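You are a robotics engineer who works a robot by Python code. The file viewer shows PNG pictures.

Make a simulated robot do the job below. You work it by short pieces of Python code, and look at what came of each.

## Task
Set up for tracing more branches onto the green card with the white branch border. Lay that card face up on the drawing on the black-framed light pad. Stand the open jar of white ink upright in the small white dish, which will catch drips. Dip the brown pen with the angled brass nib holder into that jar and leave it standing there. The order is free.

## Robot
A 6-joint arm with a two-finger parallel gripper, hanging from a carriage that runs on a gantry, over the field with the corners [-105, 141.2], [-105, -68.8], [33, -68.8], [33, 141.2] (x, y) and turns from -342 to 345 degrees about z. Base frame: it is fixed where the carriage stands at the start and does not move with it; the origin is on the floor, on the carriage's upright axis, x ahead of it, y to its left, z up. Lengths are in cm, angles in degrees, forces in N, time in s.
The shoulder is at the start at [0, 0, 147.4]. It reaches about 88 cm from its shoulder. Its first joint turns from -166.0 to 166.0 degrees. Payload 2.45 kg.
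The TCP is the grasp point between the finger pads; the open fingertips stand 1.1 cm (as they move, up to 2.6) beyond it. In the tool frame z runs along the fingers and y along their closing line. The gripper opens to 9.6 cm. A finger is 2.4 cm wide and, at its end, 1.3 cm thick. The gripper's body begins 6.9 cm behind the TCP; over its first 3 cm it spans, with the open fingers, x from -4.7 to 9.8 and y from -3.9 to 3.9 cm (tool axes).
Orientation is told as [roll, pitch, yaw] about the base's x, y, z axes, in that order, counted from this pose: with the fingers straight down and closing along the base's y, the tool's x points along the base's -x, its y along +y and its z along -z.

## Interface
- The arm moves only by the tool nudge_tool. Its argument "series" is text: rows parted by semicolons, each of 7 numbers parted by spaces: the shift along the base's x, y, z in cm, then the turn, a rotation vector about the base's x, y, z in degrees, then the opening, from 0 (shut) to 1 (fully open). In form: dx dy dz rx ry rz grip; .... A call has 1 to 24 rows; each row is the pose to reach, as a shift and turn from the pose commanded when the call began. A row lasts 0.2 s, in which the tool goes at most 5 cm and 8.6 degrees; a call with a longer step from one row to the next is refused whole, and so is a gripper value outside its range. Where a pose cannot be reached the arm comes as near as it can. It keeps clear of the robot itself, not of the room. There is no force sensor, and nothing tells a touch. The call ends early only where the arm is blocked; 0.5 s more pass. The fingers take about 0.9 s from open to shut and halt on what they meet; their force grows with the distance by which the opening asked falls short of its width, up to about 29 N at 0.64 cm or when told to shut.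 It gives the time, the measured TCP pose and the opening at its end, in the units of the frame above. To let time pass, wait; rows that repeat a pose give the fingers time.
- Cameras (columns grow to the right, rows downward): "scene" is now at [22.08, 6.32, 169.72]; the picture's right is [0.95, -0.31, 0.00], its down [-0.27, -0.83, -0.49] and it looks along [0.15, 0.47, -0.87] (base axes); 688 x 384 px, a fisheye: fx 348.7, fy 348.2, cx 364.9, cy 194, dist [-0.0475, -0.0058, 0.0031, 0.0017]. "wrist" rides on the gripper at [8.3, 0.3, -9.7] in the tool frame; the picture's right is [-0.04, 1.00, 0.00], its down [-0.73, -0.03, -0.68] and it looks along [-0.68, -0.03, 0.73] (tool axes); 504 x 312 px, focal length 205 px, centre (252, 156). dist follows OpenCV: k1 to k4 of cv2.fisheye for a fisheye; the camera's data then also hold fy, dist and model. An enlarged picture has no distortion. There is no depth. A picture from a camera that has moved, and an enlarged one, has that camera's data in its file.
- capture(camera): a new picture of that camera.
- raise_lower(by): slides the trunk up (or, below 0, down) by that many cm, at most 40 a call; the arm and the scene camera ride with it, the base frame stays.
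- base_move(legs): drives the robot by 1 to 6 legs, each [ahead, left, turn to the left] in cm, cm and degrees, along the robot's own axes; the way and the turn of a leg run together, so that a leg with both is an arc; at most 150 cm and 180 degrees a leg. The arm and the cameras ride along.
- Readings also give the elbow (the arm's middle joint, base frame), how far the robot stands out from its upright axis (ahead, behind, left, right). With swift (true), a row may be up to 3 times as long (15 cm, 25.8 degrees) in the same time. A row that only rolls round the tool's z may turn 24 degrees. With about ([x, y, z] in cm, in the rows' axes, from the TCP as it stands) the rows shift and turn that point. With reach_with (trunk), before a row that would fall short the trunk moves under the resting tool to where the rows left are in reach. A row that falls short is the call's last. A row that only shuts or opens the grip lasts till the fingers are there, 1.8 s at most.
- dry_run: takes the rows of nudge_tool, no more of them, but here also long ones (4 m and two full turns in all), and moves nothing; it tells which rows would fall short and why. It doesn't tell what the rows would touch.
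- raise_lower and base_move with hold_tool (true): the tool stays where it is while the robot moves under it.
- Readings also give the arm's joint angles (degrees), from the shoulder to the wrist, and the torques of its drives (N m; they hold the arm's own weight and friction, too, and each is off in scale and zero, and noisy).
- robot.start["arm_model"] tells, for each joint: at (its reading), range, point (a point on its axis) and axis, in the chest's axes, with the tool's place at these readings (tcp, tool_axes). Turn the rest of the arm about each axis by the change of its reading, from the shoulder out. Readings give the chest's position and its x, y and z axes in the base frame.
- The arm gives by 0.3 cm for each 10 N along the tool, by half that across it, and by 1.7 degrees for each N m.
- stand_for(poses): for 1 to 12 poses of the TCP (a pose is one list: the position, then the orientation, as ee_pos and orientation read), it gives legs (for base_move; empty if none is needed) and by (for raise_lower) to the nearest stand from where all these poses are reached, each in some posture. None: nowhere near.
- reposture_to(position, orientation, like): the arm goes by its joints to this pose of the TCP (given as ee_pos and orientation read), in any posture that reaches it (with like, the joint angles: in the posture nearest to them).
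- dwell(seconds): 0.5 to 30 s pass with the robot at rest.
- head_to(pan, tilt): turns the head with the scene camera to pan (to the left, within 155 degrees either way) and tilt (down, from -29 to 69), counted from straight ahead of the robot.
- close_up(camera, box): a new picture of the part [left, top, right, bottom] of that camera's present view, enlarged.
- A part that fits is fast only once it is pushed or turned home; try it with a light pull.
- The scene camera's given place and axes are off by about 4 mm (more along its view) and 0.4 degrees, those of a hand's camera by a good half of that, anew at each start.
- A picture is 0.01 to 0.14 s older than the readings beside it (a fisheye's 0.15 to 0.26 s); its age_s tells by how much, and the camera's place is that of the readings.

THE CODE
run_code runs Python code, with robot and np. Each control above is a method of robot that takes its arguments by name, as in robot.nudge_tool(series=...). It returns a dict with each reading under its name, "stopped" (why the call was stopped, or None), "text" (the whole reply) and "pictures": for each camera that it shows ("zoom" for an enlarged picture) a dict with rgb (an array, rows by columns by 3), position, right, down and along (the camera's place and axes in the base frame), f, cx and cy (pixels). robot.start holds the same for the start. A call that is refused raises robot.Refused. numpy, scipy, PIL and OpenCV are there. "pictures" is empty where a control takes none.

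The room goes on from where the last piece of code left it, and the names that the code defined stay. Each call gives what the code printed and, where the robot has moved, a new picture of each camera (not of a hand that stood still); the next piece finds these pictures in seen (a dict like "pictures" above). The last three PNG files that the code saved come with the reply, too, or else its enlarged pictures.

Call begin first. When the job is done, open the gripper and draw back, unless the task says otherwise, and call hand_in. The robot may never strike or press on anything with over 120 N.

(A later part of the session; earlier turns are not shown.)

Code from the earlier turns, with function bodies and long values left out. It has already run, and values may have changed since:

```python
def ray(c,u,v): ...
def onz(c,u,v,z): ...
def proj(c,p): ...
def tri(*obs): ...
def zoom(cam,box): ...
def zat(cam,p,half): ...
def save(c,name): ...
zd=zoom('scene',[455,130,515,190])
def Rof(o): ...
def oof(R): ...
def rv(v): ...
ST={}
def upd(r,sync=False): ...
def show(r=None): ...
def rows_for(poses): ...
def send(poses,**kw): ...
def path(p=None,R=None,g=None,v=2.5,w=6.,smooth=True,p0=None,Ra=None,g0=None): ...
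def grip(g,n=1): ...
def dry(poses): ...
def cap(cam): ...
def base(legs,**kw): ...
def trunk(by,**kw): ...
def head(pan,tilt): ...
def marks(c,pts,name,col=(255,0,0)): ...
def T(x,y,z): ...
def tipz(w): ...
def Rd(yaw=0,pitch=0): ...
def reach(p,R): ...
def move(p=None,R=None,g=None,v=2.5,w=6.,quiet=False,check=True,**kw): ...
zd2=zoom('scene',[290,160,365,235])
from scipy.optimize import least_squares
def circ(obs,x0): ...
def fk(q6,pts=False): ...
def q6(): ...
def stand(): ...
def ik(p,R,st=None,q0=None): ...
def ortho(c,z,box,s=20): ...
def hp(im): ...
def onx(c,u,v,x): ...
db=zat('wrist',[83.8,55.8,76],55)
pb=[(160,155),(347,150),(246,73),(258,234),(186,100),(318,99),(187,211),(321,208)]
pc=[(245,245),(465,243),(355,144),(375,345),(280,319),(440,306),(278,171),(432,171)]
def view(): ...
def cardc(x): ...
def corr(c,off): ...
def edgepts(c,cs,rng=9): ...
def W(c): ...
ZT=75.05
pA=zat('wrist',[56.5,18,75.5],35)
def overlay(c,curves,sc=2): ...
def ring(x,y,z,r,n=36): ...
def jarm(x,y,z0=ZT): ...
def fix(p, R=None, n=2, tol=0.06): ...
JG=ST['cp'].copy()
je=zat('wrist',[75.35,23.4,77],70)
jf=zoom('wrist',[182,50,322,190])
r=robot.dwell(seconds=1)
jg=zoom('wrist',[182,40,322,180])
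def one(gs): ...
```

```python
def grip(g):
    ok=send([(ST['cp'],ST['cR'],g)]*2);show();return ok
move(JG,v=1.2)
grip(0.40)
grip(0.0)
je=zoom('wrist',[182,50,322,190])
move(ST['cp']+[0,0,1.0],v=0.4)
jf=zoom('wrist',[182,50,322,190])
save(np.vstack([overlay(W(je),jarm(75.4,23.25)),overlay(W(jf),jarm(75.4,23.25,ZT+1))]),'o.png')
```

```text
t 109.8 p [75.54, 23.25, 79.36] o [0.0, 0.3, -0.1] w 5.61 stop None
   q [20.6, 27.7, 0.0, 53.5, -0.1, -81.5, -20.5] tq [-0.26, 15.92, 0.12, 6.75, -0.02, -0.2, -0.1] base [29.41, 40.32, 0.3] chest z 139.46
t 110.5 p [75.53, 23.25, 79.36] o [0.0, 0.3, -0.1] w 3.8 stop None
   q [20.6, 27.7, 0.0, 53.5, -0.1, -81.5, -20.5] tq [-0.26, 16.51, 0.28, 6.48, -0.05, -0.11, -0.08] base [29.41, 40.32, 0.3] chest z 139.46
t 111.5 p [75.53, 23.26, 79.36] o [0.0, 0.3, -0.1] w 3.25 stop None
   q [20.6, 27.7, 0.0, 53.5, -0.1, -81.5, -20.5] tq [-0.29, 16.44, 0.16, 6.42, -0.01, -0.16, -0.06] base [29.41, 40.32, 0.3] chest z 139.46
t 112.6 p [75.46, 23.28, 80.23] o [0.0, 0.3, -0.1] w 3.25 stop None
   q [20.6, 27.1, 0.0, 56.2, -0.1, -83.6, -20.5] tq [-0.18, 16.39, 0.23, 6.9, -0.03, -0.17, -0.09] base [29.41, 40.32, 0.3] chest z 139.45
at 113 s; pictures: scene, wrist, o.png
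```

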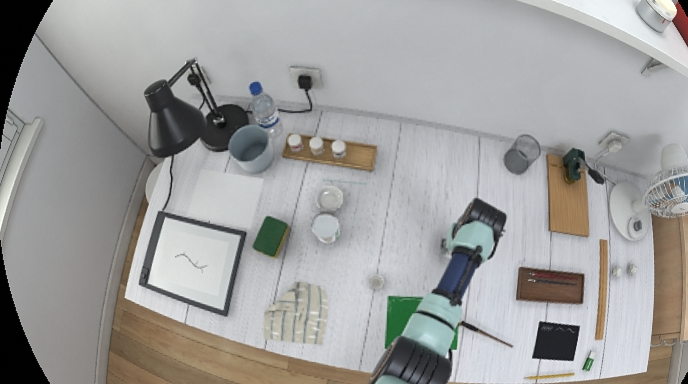

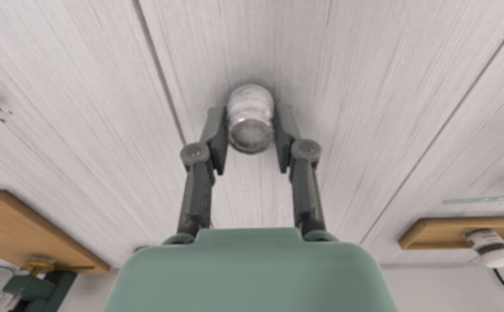

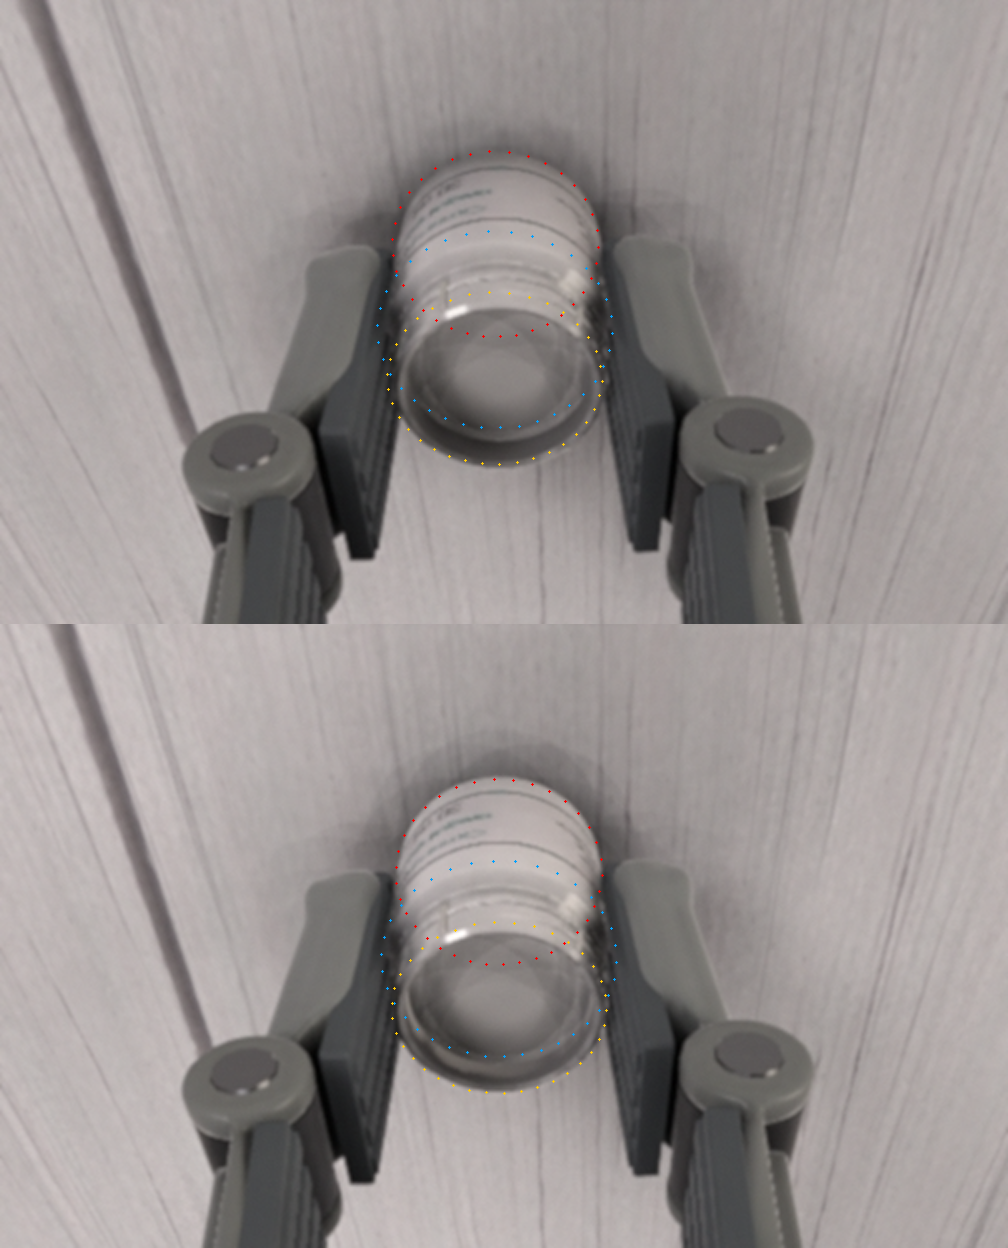

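```python
move(ST['cp']+[0,0,9.5],v=1.5)
trunk(-6)
print(ik([83.9,56,79.7],Rd(20,0)))
move([83.9,46,85],Rd(20,0),v=1.6,w=3)
move([83.9,54.0,84],Rd(20,0),v=1.2,w=3)
dc=zoom('wrist',[172,30,332,180])
def dishm(x,y): return [ring(x,y,ZT+2.0,3.55,60),ring(x,y,ZT+.4,1.95)]
save(overlay(W(dc),dishm(83.9,56.05)),'o.png')
```

```text
t 115.1 p [75.37, 23.19, 89.9] o [0.0, 0.3, -0.1] w 3.25 stop None
   q [20.6, 25.8, 0.0, 76.5, -0.1, -102.5, -20.6] tq [0.27, 16.13, 0.33, 7.24, -0.02, -0.18, -0.11] base [29.41, 40.32, 0.3] chest z 139.46
t 116.8 p [75.45, 23.2, 83.86] o [0.0, 0.3, -0.1] w 3.25 stop None
   q [20.6, 25.7, 0.0, 76.1, -0.1, -102.1, -20.6] tq [0.07, 16.38, 0.21, 6.83, -0.04, -0.09, -0.06] base [29.41, 40.32, 0.3] chest z 133.67
(array([-15.6,  44.4,  35.1,   0. , -79.6,  -4.1]), 0.0, 'elbow', array([ 55.8,  48. , 110.9]), 'wrist', array([ 83.9,  56. , 101.9]))
t 121.9 p [83.8, 46.07, 85.03] o [-0.1, -0.3, 20.1] w 3.25 stop None
   q [-5.7, 36.3, 0.0, 60.4, 0.1, -96.3, -14.3] tq [0.33, 19.14, 0.28, 6.97, 0.01, -0.13, -0.08] base [29.41, 40.32, 0.3] chest z 133.67
t 124.1 p [83.97, 54.05, 83.84] o [0.0, -0.2, 20.0] w 3.25 stop None
   q [-13.9, 39.8, 0.0, 51.9, 0.1, -91.5, -6.1] tq [-0.27, 20.07, 0.28, 7.44, 0.04, -0.08, -0.06] base [29.41, 40.32, 0.3] chest z 133.67
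at 124 s; pictures: scene, wrist, o.png
```

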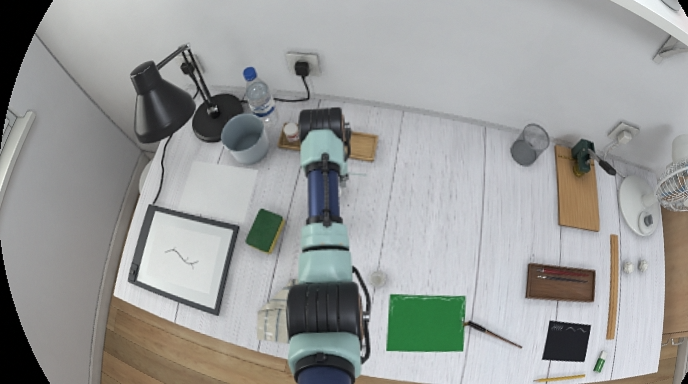

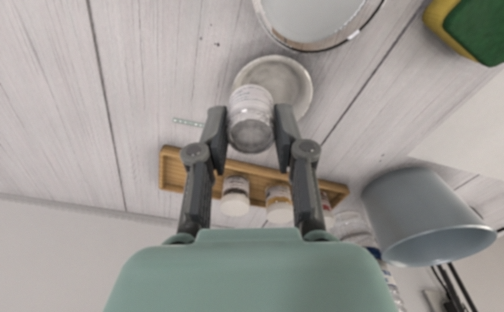

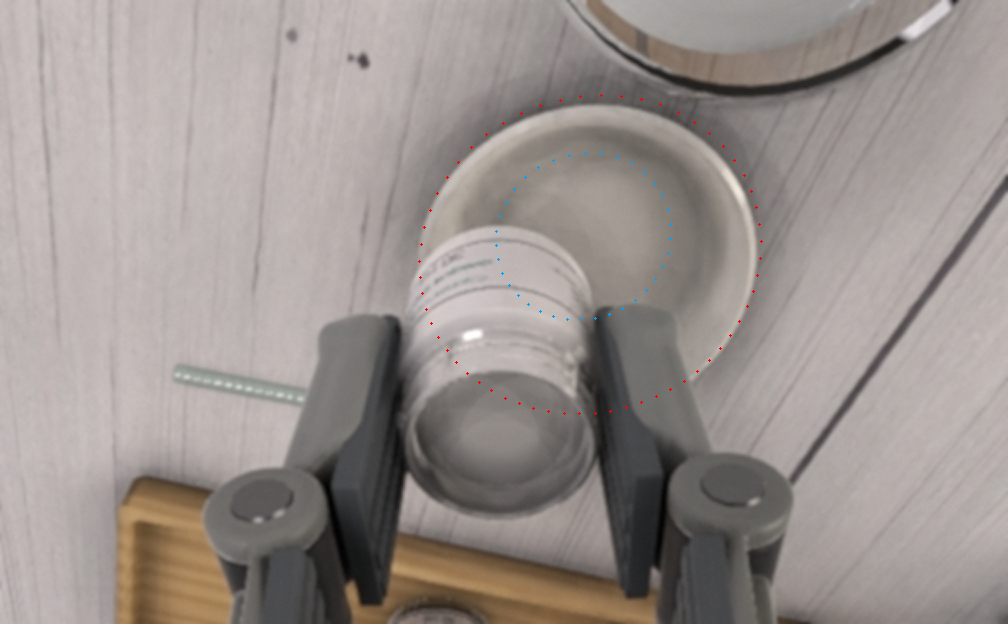

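```python
move([84.05,56.03,83.5],Rd(20,0),v=1.0,w=3)
move([84.05,56.03,80.5],Rd(20,0),v=0.7,w=3)
dd=zoom('wrist',[172,30,332,180])
save(overlay(W(dd),dishm(84.05,56.03)),'o.png')
```

```text
t 125.3 p [83.97, 55.94, 83.41] o [0.0, -0.2, 20.0] w 3.25 stop None
   q [-15.8, 41.6, 0.0, 47.8, 0.0, -89.1, -4.2] tq [-0.32, 20.97, 0.3, 6.76, 0.04, -0.01, -0.05] base [29.41, 40.32, 0.3] chest z 133.67
t 127.1 p [84.01, 55.87, 80.33] o [0.0, -0.2, 20.0] w 3.25 stop None
   q [-15.8, 43.3, 0.0, 38.8, 0.1, -81.8, -4.2] tq [-0.01, 19.92, 0.32, 6.92, -0.03, -0.23, -0.11] base [29.41, 40.32, 0.3] chest z 133.67
at 127 s; pictures: scene, wrist, o.png
```

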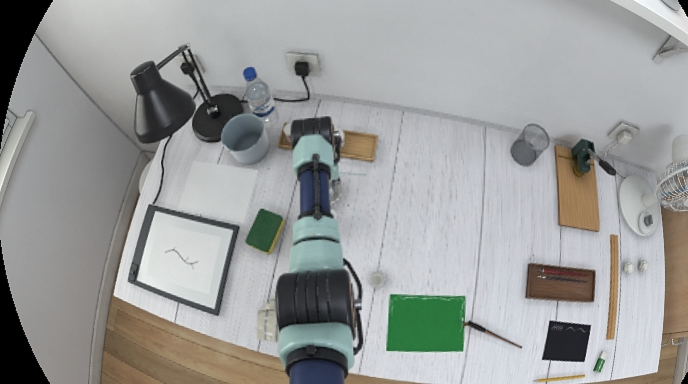

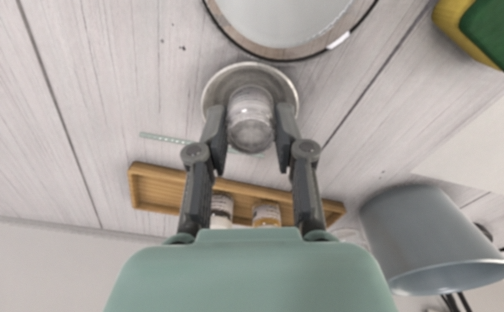

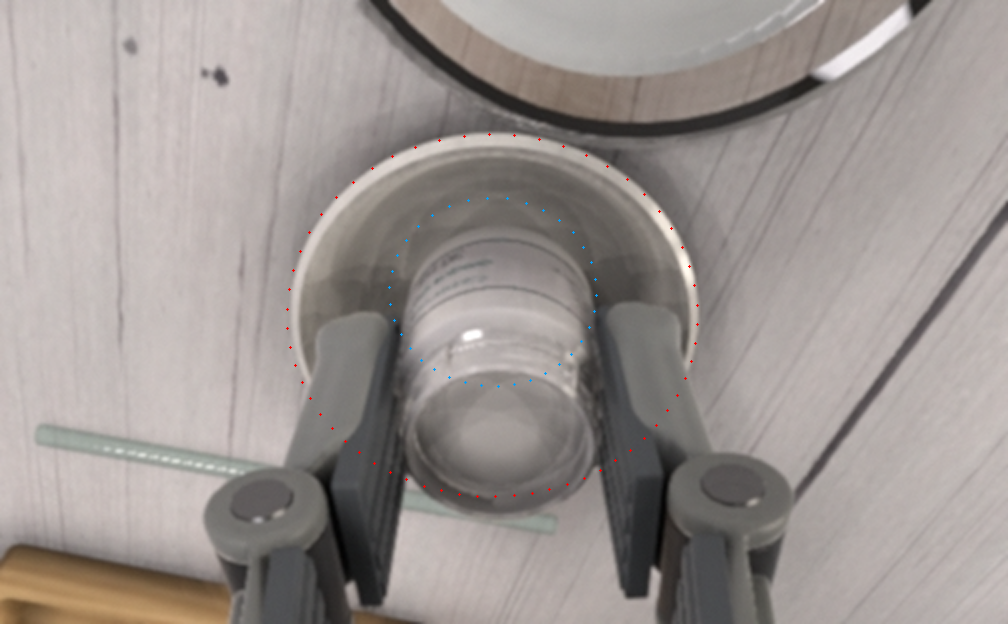

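```python
def tq(n=6):
    a=[]
    for i in range(n):
        a.append(robot.capture(camera='wrist').get('joint torques') or robot.dwell(seconds=0.5)['joint torques'])
    return np.mean(a,0)
def probe(d,nmax,thr=1.6,j=1,verbose=True):
    b=[]
    for i in range(nmax):
        send([(ST['cp']+np.array(d,float),ST['cR'],ST['g'])]*2)
        t=tq(4)
        if verbose: print('cmd',ST['cp'],'meas',ST['p'],'tq',t[[0,1,3,5]])
        if len(b)>=1 and abs(t[j]-np.median(b))>thr: return True
        b.append(t[j])
    return False
print(probe([0,0,-0.12],8))
de=zoom('wrist',[172,30,332,180])
save(overlay(W(de),dishm(84.05,56.03)),'o.png')
```

```text
cmd [84.05 56.03 80.38] meas [83.97 56.06 80.32] tq [-0.22 20.34  6.75 -0.14]
cmd [84.05 56.03 80.26] meas [84.02 56.07 80.28] tq [-0.28 20.47  6.74 -0.12]
cmd [84.05 56.03 80.14] meas [84.07 56.01 80.06] tq [-0.21 20.38  6.68 -0.12]
cmd [84.05 56.03 80.02] meas [84.09 56.02 80.04] tq [-0.2  18.86  5.92 -0.07]
cmd [84.05 56.03 79.9 ] meas [84.11 56.02 80.03] tq [-0.19 17.55  5.24  0.15]
True
at 142 s; pictures: scene, wrist, o.png
```

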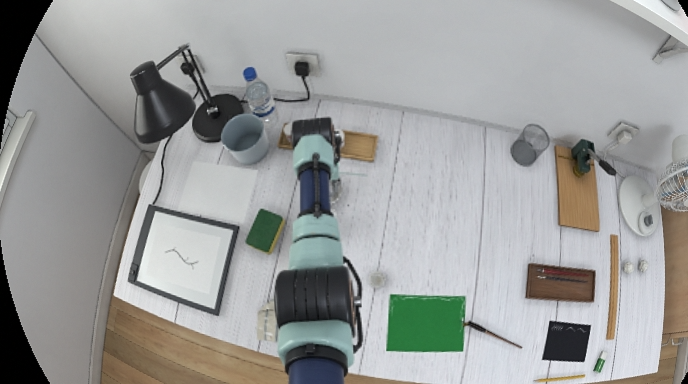

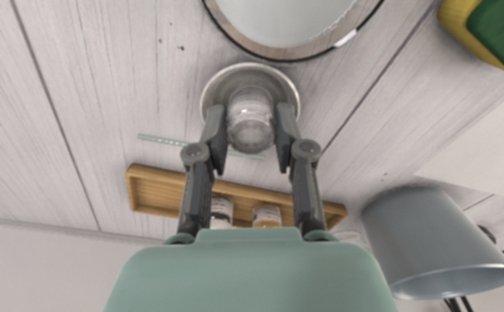

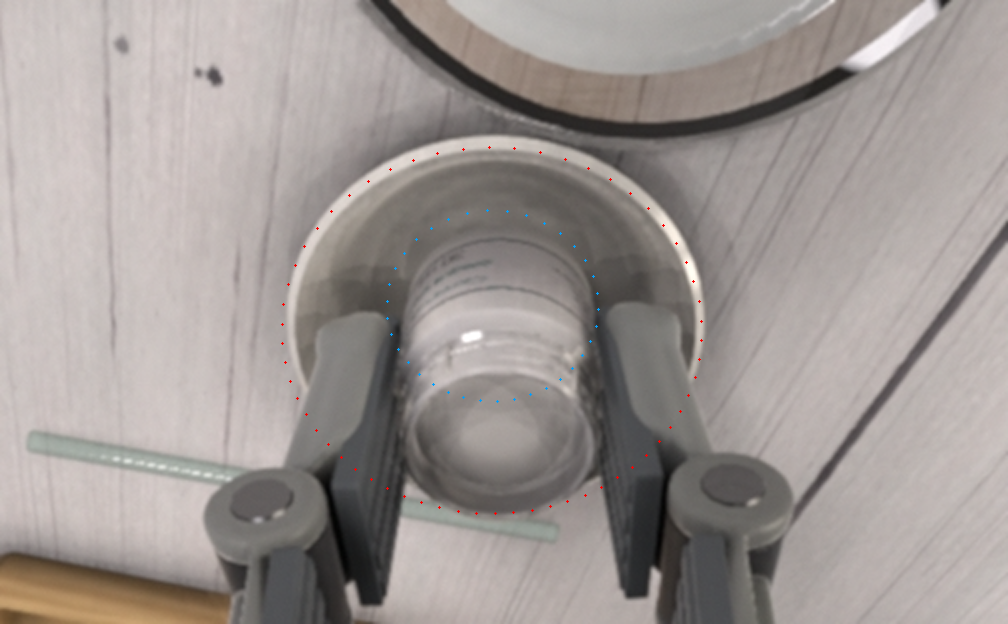

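```python
c=W(de)
def h(p): return [((u+.5)/2-.5,(v+.5)/2-.5) for u,v in p]
def cfit(c,p,z):
    P=np.array([onz(c,*q,z)[:2] for q in p]);s=least_squares(lambda x:np.linalg.norm(P-x[:2],axis=1)-x[2],[*P.mean(0),2]);return s.x,np.abs(s.fun).max().round(2)
rimp=h([(497,135),(286,315),(704,315),(340,197),(650,192),(308,395),(690,388),(603,484)])
for z in (76.8,77.05,77.3,77.5): print(z,cfit(c,rimp,z))
jr=h([(403,436),(600,436),(501,516),(501,362),(430,492),(572,492)])
print('jar rim',cfit(c,jr,ST['p'][2]-4.3+4.0), 'tcp',ST['p'])
# dish rim height from the scene views, relative to the two ink spots
for z in (76.8,77.05,77.3,77.5):
    a=cfit(zd,[(455,338),(360,266),(385,392),(425,378),(310,281),(430,292)],z)[0];b=cfit(zd2,pc,z)[0];e=cfit(W(db),pb,z)[0]
    sa=(onz(zd,374,471,ZT)+onz(zd,457,314,ZT))/2;sb=(onz(zd2,511,358,ZT)+onz(zd2,372,118,ZT))/2;se=(onz(W(db),168,8,ZT)+onz(W(db),194,227,ZT))/2
    print(z,a[:2]-sa[:2],b[:2]-sb[:2],e[:2]-se[:2],a[2].round(2),b[2].round(2),e[2].round(2))
print('spot now',onz(c,*h([(214,76)])[0],ZT),'before',onz(W(db),168,8,ZT))
```

```text
76.8 (array([84.  , 56.11,  3.59]), np.float64(0.08))
77.05 (array([83.85, 56.07,  3.52]), np.float64(0.08))
77.3 (array([83.71, 56.02,  3.45]), np.float64(0.08))
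77.5 (array([83.59, 55.98,  3.4 ]), np.float64(0.07))
jar rim (array([83.76, 56.09,  1.43]), np.float64(0.01)) tcp [84.11 56.02 80.03]
76.8 [-1.24  2.78] [-1.45  2.43] [-1.48  2.41] 3.43 3.59 3.58
77.05 [-1.41  2.65] [-1.55  2.38] [-1.61  2.31] 3.42 3.58 3.53
77.3 [-1.58  2.51] [-1.64  2.33] [-1.74  2.2 ] 3.41 3.56 3.48
77.5 [-1.71  2.4 ] [-1.72  2.3 ] [-1.84  2.12] 3.4 3.56 3.45
spot now [81.62 50.71 75.05] before [81.58 50.67 75.05]
at 142 s; pictures: none, as the robot has not moved
```

```python
send([(ST['cp']+[0,0,0.12],ST['cR'],0.0)]*2)
grip(0.47)
df=zoom('wrist',[172,30,332,180])
move(ST['cp']+[0,0,5],v=0.8)
dg=zoom('wrist',[172,10,332,160])
move([81,53,89],Rd(40,0),v=1.5)
dh=zat('wrist',[84,56,77],35)
save(df,'a.png');save(dg,'b.png');save(dh,'c.png')
```

```text
t 143.3 p [84.06, 56.07, 80.1] o [0.1, -0.3, 20.0] w 4.5 stop None
   q [-15.8, 44.0, 0.0, 36.7, 0.0, -80.4, -4.2] tq [0.04, 20.17, 0.33, 6.21, 0.01, -0.07, -0.08] base [29.41, 40.32, 0.3] chest z 133.67
t 145.6 p [84.07, 55.99, 84.94] o [0.1, -0.3, 20.0] w 4.5 stop None
   q [-15.8, 41.1, 0.0, 51.7, 0.0, -92.5, -4.2] tq [-0.36, 19.77, 0.29, 6.48, -0.03, -0.05, -0.03] base [29.41, 40.32, 0.3] chest z 133.67
t 147.1 p [80.8, 53.08, 89.03] o [-0.1, -0.2, 40.0] w 4.5 stop None
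   q [-13.7, 33.5, 0.0, 72.8, 0.0, -105.9, -26.4] tq [-0.32, 18.22, 0.16, 6.54, 0.02, -0.17, -0.11] base [29.41, 40.32, 0.3] chest z 133.67
at 147 s; pictures: scene, wrist, a.png, b.png, c.png
```

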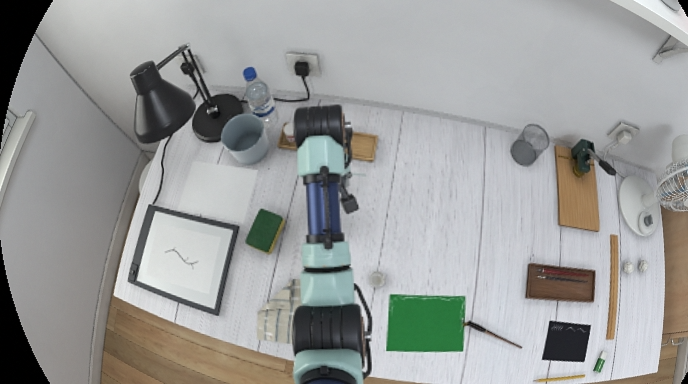

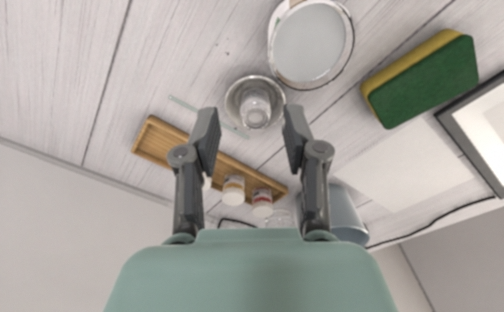

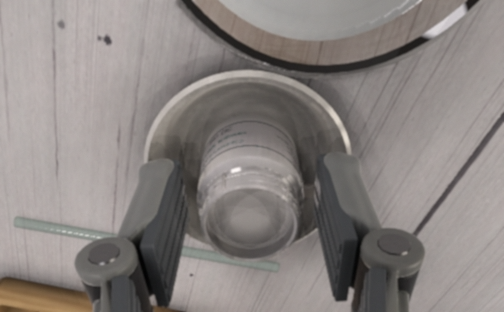

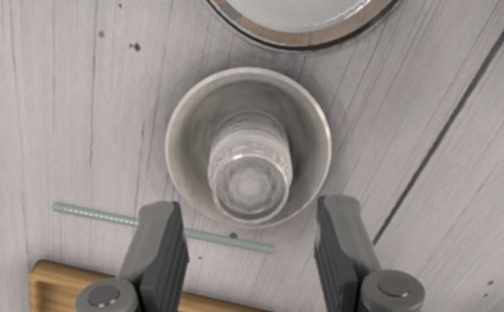

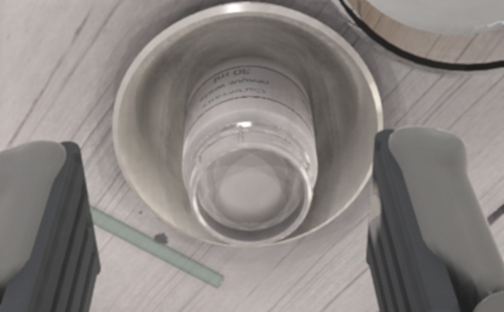

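```python
for z in (79.4,79.6,79.8):
    print(z,cfit(W(dh),[(189,196),(313,193),(252,246),(251,145),(205,230),(298,228)],z),cfit(W(dg),[(212,189),(288,188),(250,223),(250,154),(222,212),(278,212)],z))
move([74,40,91],Rd(0,0),v=2.5)
AL=62
PY=np.degrees(np.arctan2(0.944,0.331))-180
Rp=Rd(PY,90-AL);print(PY,Rp)
for st in [(10,20,133.7,0),(10,20,138,0),(8,10,138,0)]:
    print(st)
    for p in [(55.7,11.8,78),(55.7,11.8,90)]: print(ik(p,Rp,st,np.array([20,20,70,20,-90,90])))
    print(ik((55.7,11.8,92),Rd(PY,-AL),st,np.array([0,20,70,-40,-90,90])))
for st in [(30,30,133.7,0),(33,20,133.7,0),(30,40,130,0)]:
    print(st)
    for p in [(84,54,90),(84,54,83)]: print(ik(p,Rd(80,-AL),st,np.array([0,20,70,40,-70,-60])),ik(p,Rd(80,-AL+25),st,np.array([0,20,70,40,-70,-60]))[:2])
```

```text
79.4 (array([84.2 , 56.3 ,  1.51]), np.float64(0.04)) (array([84.26, 56.06,  1.49]), np.float64(0.01))
79.6 (array([84.1 , 56.21,  1.49]), np.float64(0.04)) (array([84.15, 56.02,  1.47]), np.float64(0.01))
79.8 (array([84.  , 56.13,  1.48]), np.float64(0.04)) (array([84.05, 55.99,  1.45]), np.float64(0.01))
would fall short: row 6, 7, 8, 9 (row 6: joint 5 at its end (1 is at the shoulder); short by 0.7 cm and 2.0 degrees; the last pose is in reach with the trunk moved by 5.0 cm; with reach_with the robot looks for a place from which the rows are in reach)
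Traceback (most recent call last):
  File "code33", line 4, in <module>
    move([74,40,91],Rd(0,0),v=2.5)
    ~~~~^^^^^^^^^^^^^^^^^^^^^^^^^^
  File "code9", line 10, in move
    if 'every row is in reach' not in t: print(t);raise RuntimeError('not in reach')
                                                  ^^^^^^^^^^^^^^^^^^^^^^^^^^^^^^^^^^
RuntimeError: not in reach
at 147 s; pictures: scene, wrist
```

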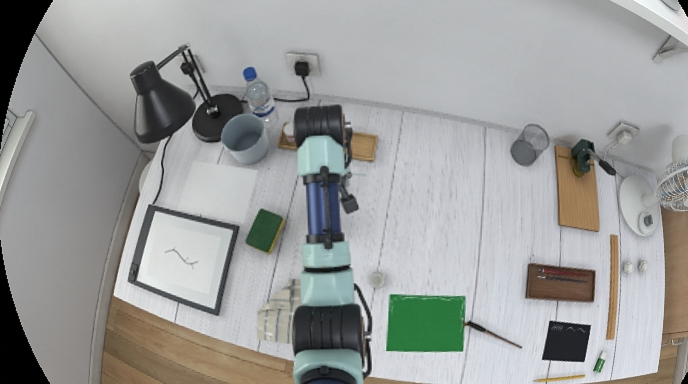

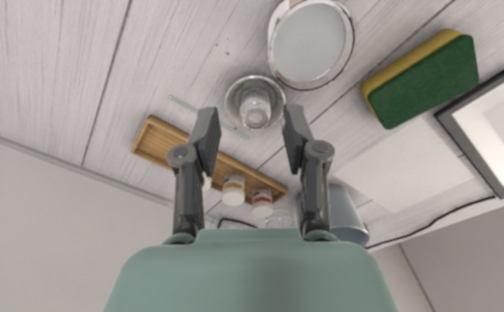

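```python
move([77,38,89],Rd(0,0),v=2.5)
AL=62
PY=np.degrees(np.arctan2(0.944,0.331))-180
Rp=Rd(PY,90-AL);print(PY,Rp)
for st in [(10,20,133.7,0),(10,20,138,0),(8,10,138,0)]:
    print(st)
    for p in [(55.7,11.8,78),(55.7,11.8,90)]: print(ik(p,Rp,st,np.array([20,20,70,20,-90,90])))
    print(ik((55.7,11.8,92),Rd(PY,-AL),st,np.array([0,20,70,-40,-90,90])))
for st in [(30,30,133.7,0),(33,20,133.7,0),(30,40,130,0)]:
    print(st)
    for p in [(84,54,90),(84,54,83)]: print(ik(p,Rd(80,-AL),st,np.array([0,20,70,40,-70,-60])),ik(p,Rd(80,-AL+25),st,np.array([0,20,70,40,-70,-60]))[:2])
zj=zat('scene',[84,56,77],30)
```

```text
t 149.3 p [76.91, 38.05, 89.07] o [0.0, 0.1, 0.2] w 4.5 stop None
   q [2.9, 24.7, 0.0, 87.6, 0.0, -112.4, -3.1] tq [-0.03, 16.43, 0.29, 6.41, -0.08, -0.1, -0.13] base [29.41, 40.32, 0.3] chest z 133.67
-109.32248237905598 [[ 0.29  0.94  0.16]
 [ 0.83 -0.33  0.44]
 [ 0.47  0.   -0.88]]
(10, 20, 133.7, 0)
(array([ 23.1,  20.1,  68.9,  27.9, -90.9,  86.2]), 0.0, 'elbow', array([ 24.4,  13.9, 101.7]), 'wrist', array([52.3,  2. , 97.6]))
(array([  23.1,   21.3,   89.7,   30. , -110.2,   97. ]), 0.0, 'elbow', array([ 25. ,  13.6, 102.1]), 'wrist', array([ 52.3,   2. , 109.6]))
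(array([ -11.1,   33.9,   54.9,  -58.3, -115. ,  106.4]), 0.56, 'elbow', array([ 32.4,  24.4, 106.4]), 'wrist', array([ 62.1,  30.2, 102.1]))
(10, 20, 138, 0)
(array([ 23.1,  22.1,  57.7,  28.2, -82.7,  81.8]), 0.0, 'elbow', array([ 25.3,  13.5, 106.6]), 'wrist', array([52.3,  2. , 97.6]))
(array([  23.1,   20. ,   83.6,   28.8, -103.7,   93.2]), 0.0, 'elbow', array([ 24.3,  13.9, 106. ]), 'wrist', array([ 52.3,   2. , 109.6]))
(array([ -11.1,   36.6,   42.5,  -54.4, -110.5,  115.3]), 0.0, 'elbow', array([ 33.6,  24.6, 111.7]), 'wrist', array([ 62.2,  30.3, 102.4]))
(8, 10, 138, 0)
(array([ 10.3,  20. ,  60.8,  28.3, -77.7,  93.7]), 0.0, 'elbow', array([ 23.3,   7.2, 106. ]), 'wrist', array([52.3,  2. , 97.6]))
(array([ 10.3,  18.4,  86. ,  28. , -98.5, 104.7]), 0.0, 'elbow', array([ 22.4,   7.4, 105.6]), 'wrist', array([ 52.3,   2. , 109.6]))
(array([ -20.6,   52.6,   12.7,  -45.3, -106.2,  132.7]), 1.17, 'elbow', array([ 36.4,  20.7, 119.4]), 'wrist', array([ 60.8,  29.9, 103.4]))
(30, 30, 133.7, 0)
(array([ -5.3,  29.3,  59.6,  61.4, -76. , -83.6]), 0.0, 'elbow', array([ 50.4,  31.9, 104.6]), 'wrist', array([ 80.6,  34.7, 100.4])) (array([-11.9,  32.8,  67.3,  34.1, -85.4, -66.4]), 0.0)
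(array([  -5.3,   35. ,   35.9,   66.7,  -68. , -100.7]), 0.0, 'elbow', array([ 53.2,  32.2, 106.8]), 'wrist', array([80.6, 34.7, 93.4])) (array([-11.9,  33.8,  52.5,  35.5, -74. , -74.4]), 0.0)
(33, 20, 133.7, 0)
(array([-17.2,  27.2,  63.1,  59. , -66.4, -76.1]), 0.0, 'elbow', array([ 51.5,  25.7, 103.9]), 'wrist', array([ 80.6,  34.7, 100.4])) (array([-23.2,  33.1,  66.8,  30.8, -79.2, -57. ]), 0.0)
(array([-17.2,  31.7,  41.8,  66.8, -58.7, -93. ]), 0.0, 'elbow', array([ 53.7,  26.4, 105.5]), 'wrist', array([80.6, 34.7, 93.4])) (array([-23.2,  34.2,  51.8,  33.1, -67.4, -64.7]), 0.0)
(30, 40, 130, 0)
(array([  5.9,  28.8,  67.4,  61.7, -89.3, -82.6]), 0.0, 'elbow', array([ 50.2,  37.9, 100.8]), 'wrist', array([ 80.6,  34.7, 100.4])) (array([ -1. ,  31.6,  76.4,  36.6, -97.9, -70.5]), 0.0)
(array([  5.9,  31. ,  50.4,  62.7, -82.4, -95.7]), 0.0, 'elbow', array([ 51.2,  37.8, 101.5]), 'wrist', array([80.6, 34.7, 93.4])) (array([ -1. ,  30.5,  65.2,  36.2, -88. , -77.8]), 0.0)
at 149 s; pictures: scene, wrist, 263_zoom.png
```

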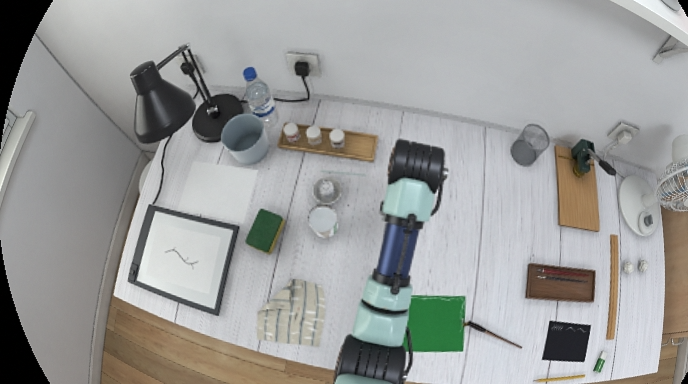

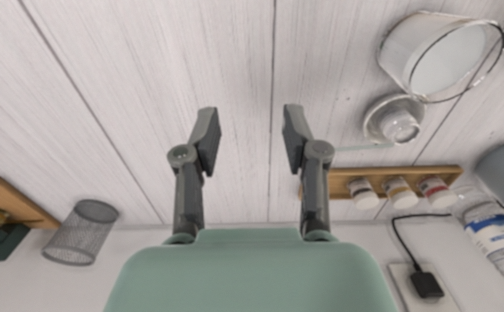

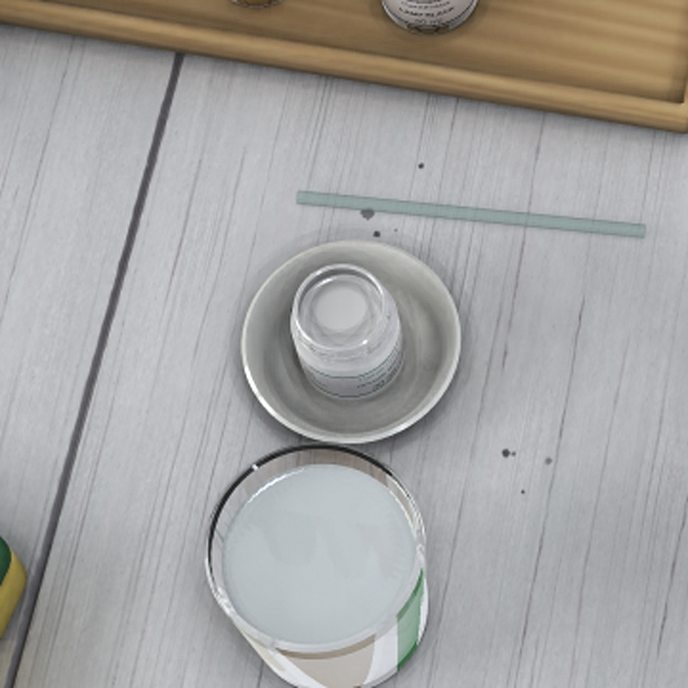

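```python
base([[-19.4,-20.2,0]])
n_=np.array([0.331,0.944,0]);l_=np.array([-0.944,0.331,0])
GE=np.array([57.6,17.6,75.65])
def tcp_for(corner,R,w): return corner-R@np.array([-1.2,0,tipz(w)])
cor=GE-n_*(6.9-1.8);cor[2]=ZT+0.1
TP=tcp_for(cor,Rp,1.1);print(TP)
move([56,15,88],Rd(-60,10),w=7)
move(TP+[0,0,7],Rp,g=0.36,w=7)
p1=zat('wrist',GE-n_*2,60)
p1b=zat('wrist',GE+n_*.8,25)
head(-5,69)
s1=zat('scene',GE,22)
save(p1,'a.png');save(p1b,'b.png');save(s1,'c.png')
```

```text
t 151.3 p [57.75, 17.84, 89.11] o [0.1, 0.1, 0.3] w 4.5 stop None
   q [2.9, 24.7, 0.0, 87.6, 0.0, -112.4, -3.2] tq [-0.41, 16.1, 0.34, 6.32, -0.12, -0.19, -0.04] base [10.19, 20.3, 0.3] chest z 133.64
[55.86 12.64 77.99]
t 154.0 p [56.12, 14.94, 87.99] o [-0.1, 10.0, -59.7] w 4.5 stop None
   q [10.2, 25.5, 0.0, 83.3, 8.4, -115.1, 52.9] tq [-0.78, 15.21, 0.2, 6.61, 0.14, -0.25, -0.07] base [10.16, 20.26, 0.3] chest z 133.64
t 156.9 p [55.9, 12.69, 84.73] o [-0.1, 28.2, -109.5] w 3.49 stop None
   q [22.5, 19.4, 0.0, 82.9, 28.8, -102.4, 93.4] tq [0.31, 14.78, 0.08, 7.05, 0.59, -0.11, -0.12] base [10.16, 20.26, 0.3] chest z 133.64
at 158 s; pictures: scene, wrist, a.png, b.png, c.png
```

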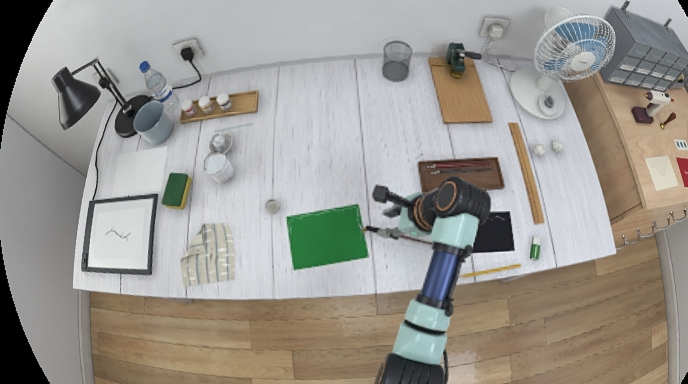

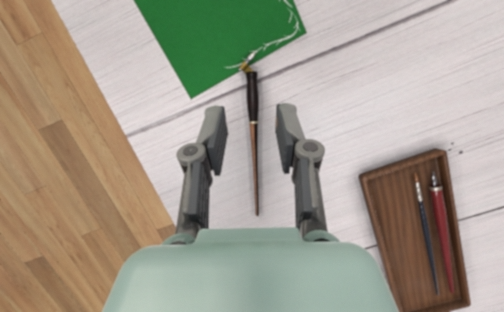

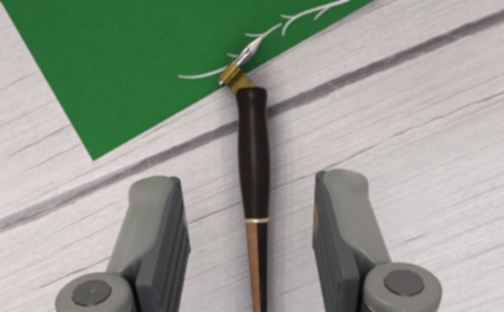

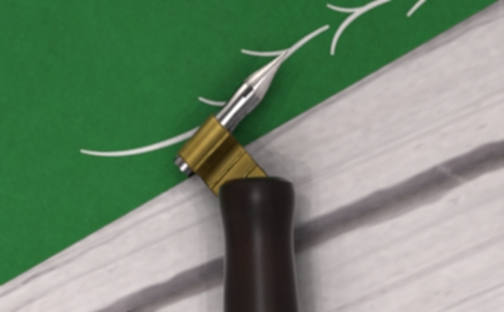

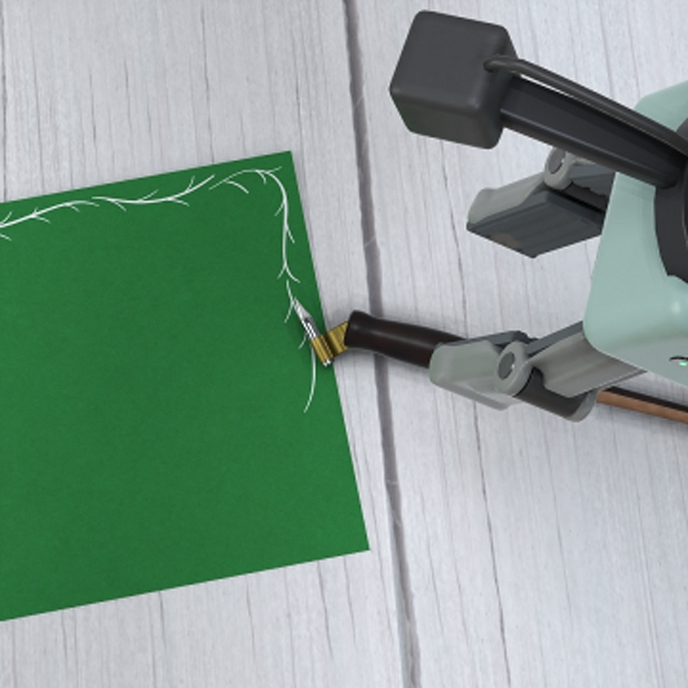

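```python
for n,q in dict(ring=(257,221),gend=(251,92),shaft=(260,310)).items(): print(n,onz(W(p1),*q,75.62))
print('tip',tri((W(p1b),288,50),(W(pA),296,222)),'ntail',tri((W(p1b),182,168),(W(pA),260,137)))
move(TP+[0,0,2.5],Rp,g=0.24,v=1.5)
p2=zat('wrist',GE-n_*3,70)
for p in (GE,GE-n_*4.9): print(proj(W(p2),p))
move(TP+[0,0,0.6],Rp,v=0.8)
p3=zat('wrist',GE-n_*3,70)
save(overlay(W(p3),[[GE-n_*s for s in np.arange(0,15,.5)],[T(x,0,2.6) for x in (-1.2,0,1.2)]]),'o.png')
```

```text
ring [56.23 12.8  75.62]
gend [57.78 17.36 75.62]
shaft [54.99  9.33 75.62]
tip (array([59.04, 19.29, 74.68]), array([0.08, 0.08])) ntail (array([56.8 , 18.29, 74.76]), array([0.08, 0.08]))
t 159.3 p [55.87, 12.55, 80.34] o [-0.4, 28.2, -109.4] w 2.39 stop None
   q [22.6, 19.2, 0.0, 74.8, 28.2, -95.3, 89.3] tq [-0.62, 14.24, 0.31, 6.95, 0.54, -0.05, 0.0] base [10.15, 20.26, 0.3] chest z 133.64
[244.79  54.69]
[250.24 197.8 ]
t 160.5 p [55.93, 12.63, 78.44] o [-0.4, 28.2, -109.4] w 2.39 stop None
   q [22.5, 19.5, 0.0, 70.6, 28.1, -91.8, 87.5] tq [-0.84, 15.16, 0.22, 6.68, 0.54, -0.05, -0.02] base [10.16, 20.26, 0.3] chest z 133.64
at 160 s; pictures: scene, wrist, o.png
```

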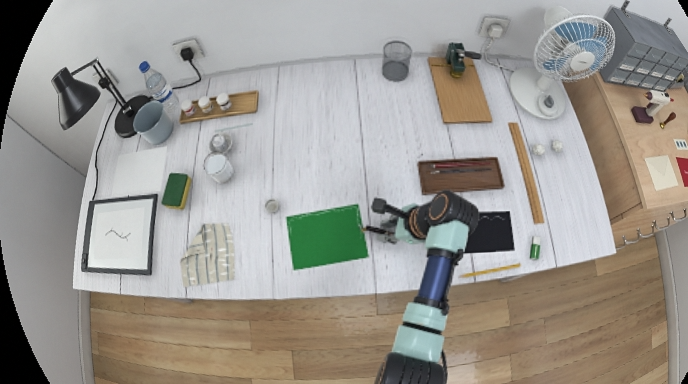

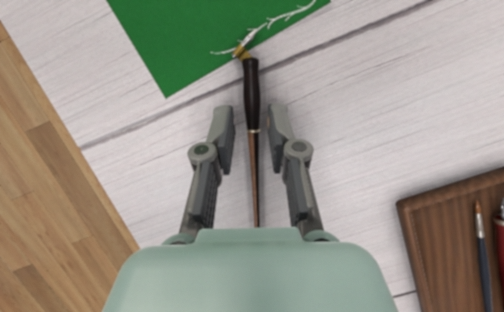

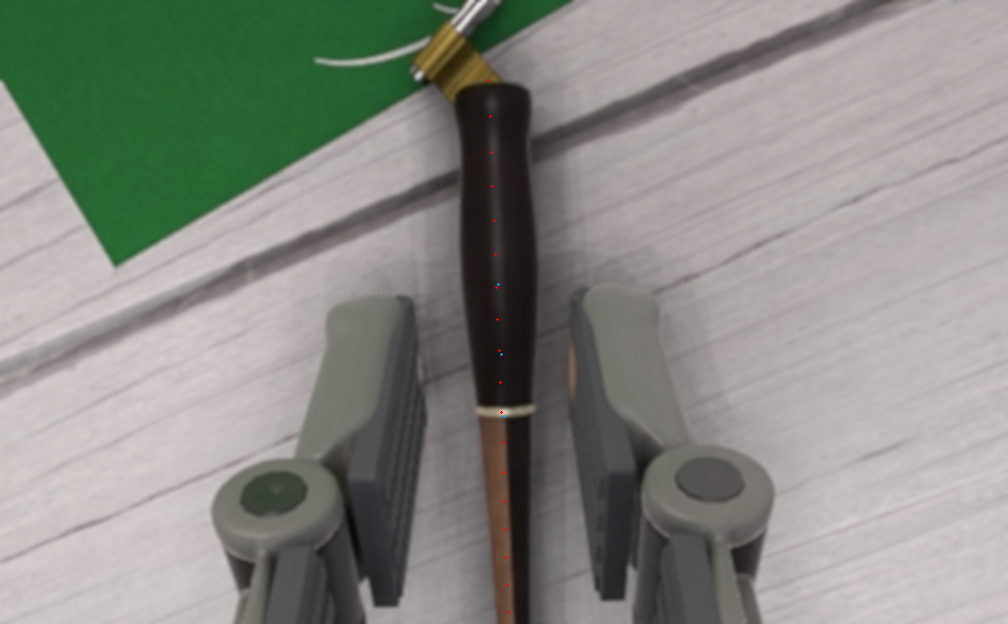

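```python
move(ST['cp']+ST['cR'][:,1]*0.1+[0,0,-0.1],v=0.5)
print(probe([0,0,-0.1],10,thr=1.0))
```

```text
t 160.9 p [56.04, 12.62, 78.3] o [-0.2, 28.1, -109.4] w 2.39 stop None
   q [22.4, 19.7, 0.0, 70.3, 28.1, -91.7, 87.5] tq [-0.48, 14.42, 0.24, 6.9, 0.58, -0.21, -0.03] base [10.16, 20.26, 0.3] chest z 133.65
cmd [55.96 12.61 78.39] meas [55.97 12.67 78.09] tq [-0.19 14.59  6.75 -0.15]
cmd [55.96 12.61 78.29] meas [56.04 12.57 78.16] tq [-0.21 14.69  6.76 -0.14]
cmd [55.96 12.61 78.19] meas [55.98 12.51 78.02] tq [-0.21 14.58  6.68 -0.14]
cmd [55.96 12.61 78.09] meas [56.06 12.48 77.98] tq [-0.12 14.56  6.75 -0.14]
cmd [55.96 12.61 77.99] meas [56.08 12.48 77.93] tq [-0.1  14.19  6.47 -0.08]
cmd [55.96 12.61 77.89] meas [55.96 12.56 77.92] tq [-0.04 13.74  5.88  0.  ]
cmd [55.96 12.61 77.79] meas [55.99 12.56 77.91] tq [ 0.11 12.87  5.24  0.14]
True
at 179 s; pictures: scene, wrist
```

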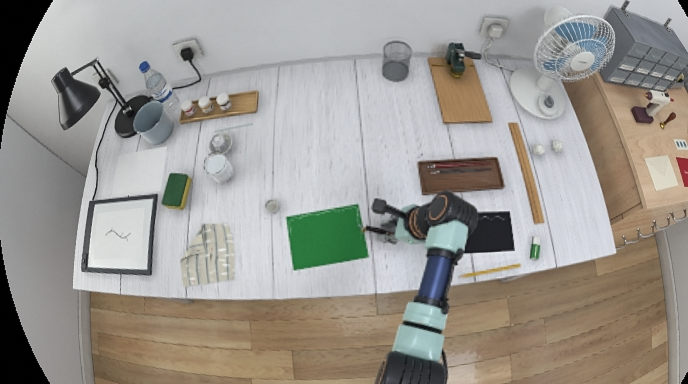

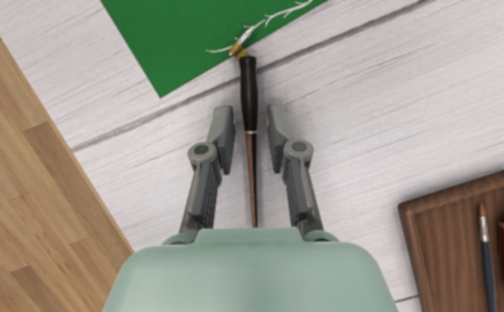

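```python
q=ST['cp'].copy();q[2]=78.10
send([(q,ST['cR'],ST['g'])]*2)
grip(0.15)
grip(0.0)
p4=zoom('wrist',[172,0,332,160])
move(ST['cp']+[0,0,2.5],v=0.6)
p5=zoom('wrist',[172,0,332,160])
s2=zat('scene',T(2,0,3),25)
save(p4,'a.png');save(p5,'b.png');save(s2,'c.png')
```

```text
t 180.0 p [55.88, 12.53, 77.97] o [-0.2, 28.1, -109.4] w 1.41 stop None
   q [22.5, 19.7, 0.0, 69.5, 28.1, -91.0, 87.0] tq [-0.07, 14.59, 0.32, 6.77, 0.59, -0.16, -0.06] base [10.16, 20.26, 0.3] chest z 133.65
t 181.0 p [55.89, 12.53, 77.99] o [-0.1, 28.1, -109.4] w 1.03 stop None
   q [22.5, 19.7, 0.0, 69.6, 28.1, -91.0, 87.0] tq [-0.5, 14.29, 0.23, 6.77, 0.58, -0.17, -0.06] base [10.16, 20.26, 0.3] chest z 133.65
t 182.6 p [56.03, 12.57, 80.43] o [-0.1, 28.1, -109.4] w 1.03 stop None
   q [22.5, 19.5, 0.0, 74.7, 28.2, -95.3, 89.4] tq [-0.1, 14.33, 0.58, 6.59, 0.64, -0.16, -0.04] base [10.16, 20.26, 0.3] chest z 133.65
at 183 s; pictures: scene, wrist, a.png, b.png, c.png
```

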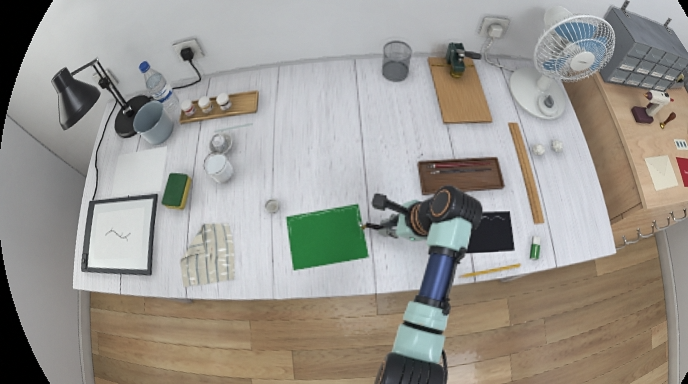

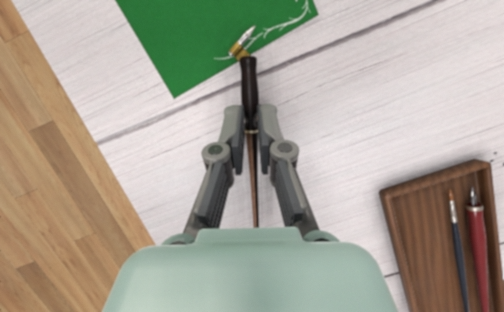

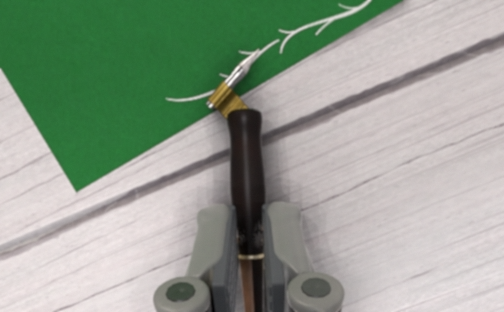

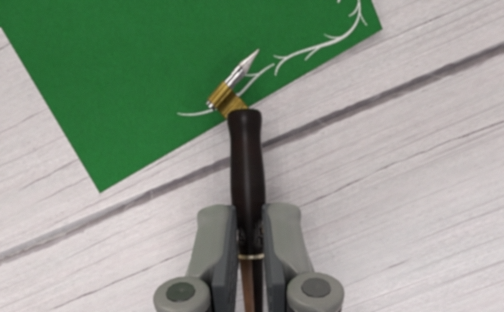

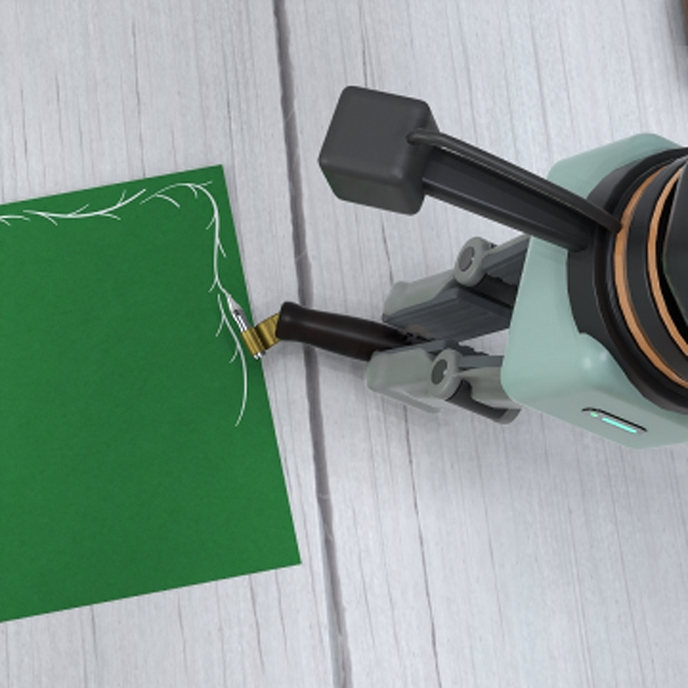

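```python
Pg=np.array([55.95,12.55,77.99]);Rg=Rof([-0.15,28.1,-109.4])
def tl(p): return Rg.T@(p-Pg)
c=W(p4)
PEN={}
for n,q,z in (('gend',(244.5,112),ZT+.65),('ring',(251,257),ZT+.55),('tip',(259,48.5),ZT+.3),('ntail',(210,104),ZT+.4),('barrel',(220,94),ZT+.4)):
    PEN[n]=tl(onz(c,*q,z));print(n,PEN[n],onz(c,*q,z))
move(ST['cp']+[0,0,11],v=2.5)
move([56,14,93],Rd(-60,-12),w=6)
move([58,18,94],Rd(0,-45),w=6)
move([60,24,94],Rd(60,-62),w=6)
head(5,62)
p6=zoom('wrist',[172,0,332,160])
s3=zat('scene',T(2,0,3),35)
save(p6,'a.png');save(s3,'c.png')
```

```text
gend [3.49 0.03 4.46] [57.69 17.43 75.7 ]
ring [-0.86  0.05  2.25] [56.09 12.82 75.6 ]
tip [5.06 0.58 5.69] [58.86 19.1  75.35]
ntail [ 3.68 -1.14  4.85] [56.7  18.14 75.45]
barrel [ 3.94 -0.78  4.98] [57.14 18.3  75.45]
t 184.2 p [55.93, 12.56, 91.45] o [-0.2, 28.1, -109.5] w 1.03 stop None
   q [22.5, 21.6, 0.0, 92.1, 30.6, -112.4, 99.3] tq [0.11, 15.64, 0.25, 6.25, 0.65, -0.02, -0.15] base [10.15, 20.26, 0.3] chest z 133.65
would fall short: row 5, 6, 7, 8, 9, 10 (row 5: joint 5 at its end (1 is at the shoulder); short by 0.4 cm and 6.0 degrees; another posture of the arm reaches the last pose; with reach_with the robot looks for a place from which the rows are in reach)
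Traceback (most recent call last):
  File "code39", line 9, in <module>
    move([56,14,93],Rd(-60,-12),w=6)
    ~~~~^^^^^^^^^^^^^^^^^^^^^^^^^^^^
  File "code9", line 10, in move
    if 'every row is in reach' not in t: print(t);raise RuntimeError('not in reach')
                                                  ^^^^^^^^^^^^^^^^^^^^^^^^^^^^^^^^^^
RuntimeError: not in reach
at 184 s; pictures: scene, wrist
```

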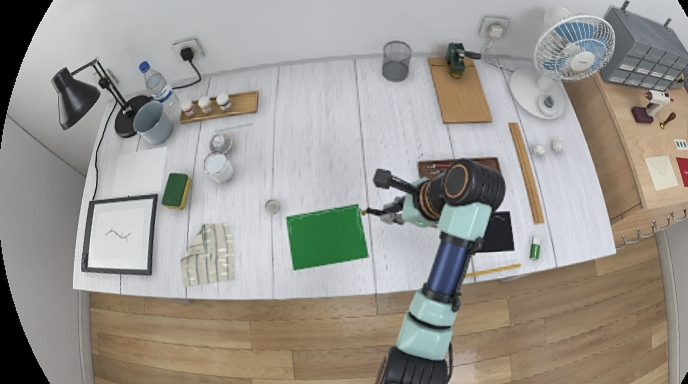

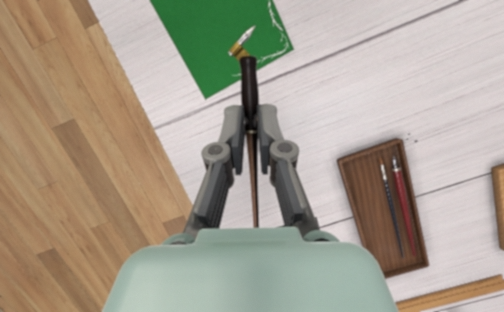

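```python
move([63,16,91],Rd(-100,22),w=6)
move([65,18,91],Rd(-50,-10),w=6)
move([66,20,93],Rd(0,-45),w=6)
move([62,28,94],Rd(65,-62),w=6)
head(10,62)
p6=zoom('wrist',[172,0,332,160])
s3=zat('scene',T(2,0,3),35)
save(p6,'a.png');save(s3,'c.png')
```

```text
t 185.6 p [62.99, 15.97, 90.94] o [0.0, 21.9, -100.1] w 1.03 stop None
   q [13.5, 33.6, 0.0, 73.2, 22.8, -106.9, 93.4] tq [0.28, 17.71, 0.39, 6.94, 0.47, -0.01, -0.01] base [10.15, 20.26, 0.3] chest z 133.65
t 188.7 p [65.01, 18.13, 90.96] o [-0.1, -10.0, -49.9] w 1.03 stop None
   q [-0.8, 33.2, 0.0, 76.3, -8.0, -103.0, 48.7] tq [-0.42, 18.0, 0.3, 7.01, -0.27, 0.12, -0.13] base [10.16, 20.26, 0.3] chest z 133.65
t 191.9 p [66.07, 19.94, 92.91] o [-0.1, -44.8, -0.1] w 1.03 stop None
   q [0.3, 11.8, 0.0, 102.0, 0.1, -68.9, -0.2] tq [-0.11, 13.83, 0.38, 7.61, -0.06, 0.62, 0.0] base [10.16, 20.26, 0.3] chest z 133.65
t 195.5 p [62.02, 27.83, 93.91] o [-0.7, -61.7, 65.4] w 1.03 stop None
   q [12.9, 17.3, 0.0, 86.0, 59.6, -85.5, -72.7] tq [0.01, 14.09, 0.29, 7.37, 1.13, 0.26, -0.04] base [10.15, 20.26, 0.3] chest z 133.65
at 197 s; pictures: scene, wrist, a.png, c.png
```

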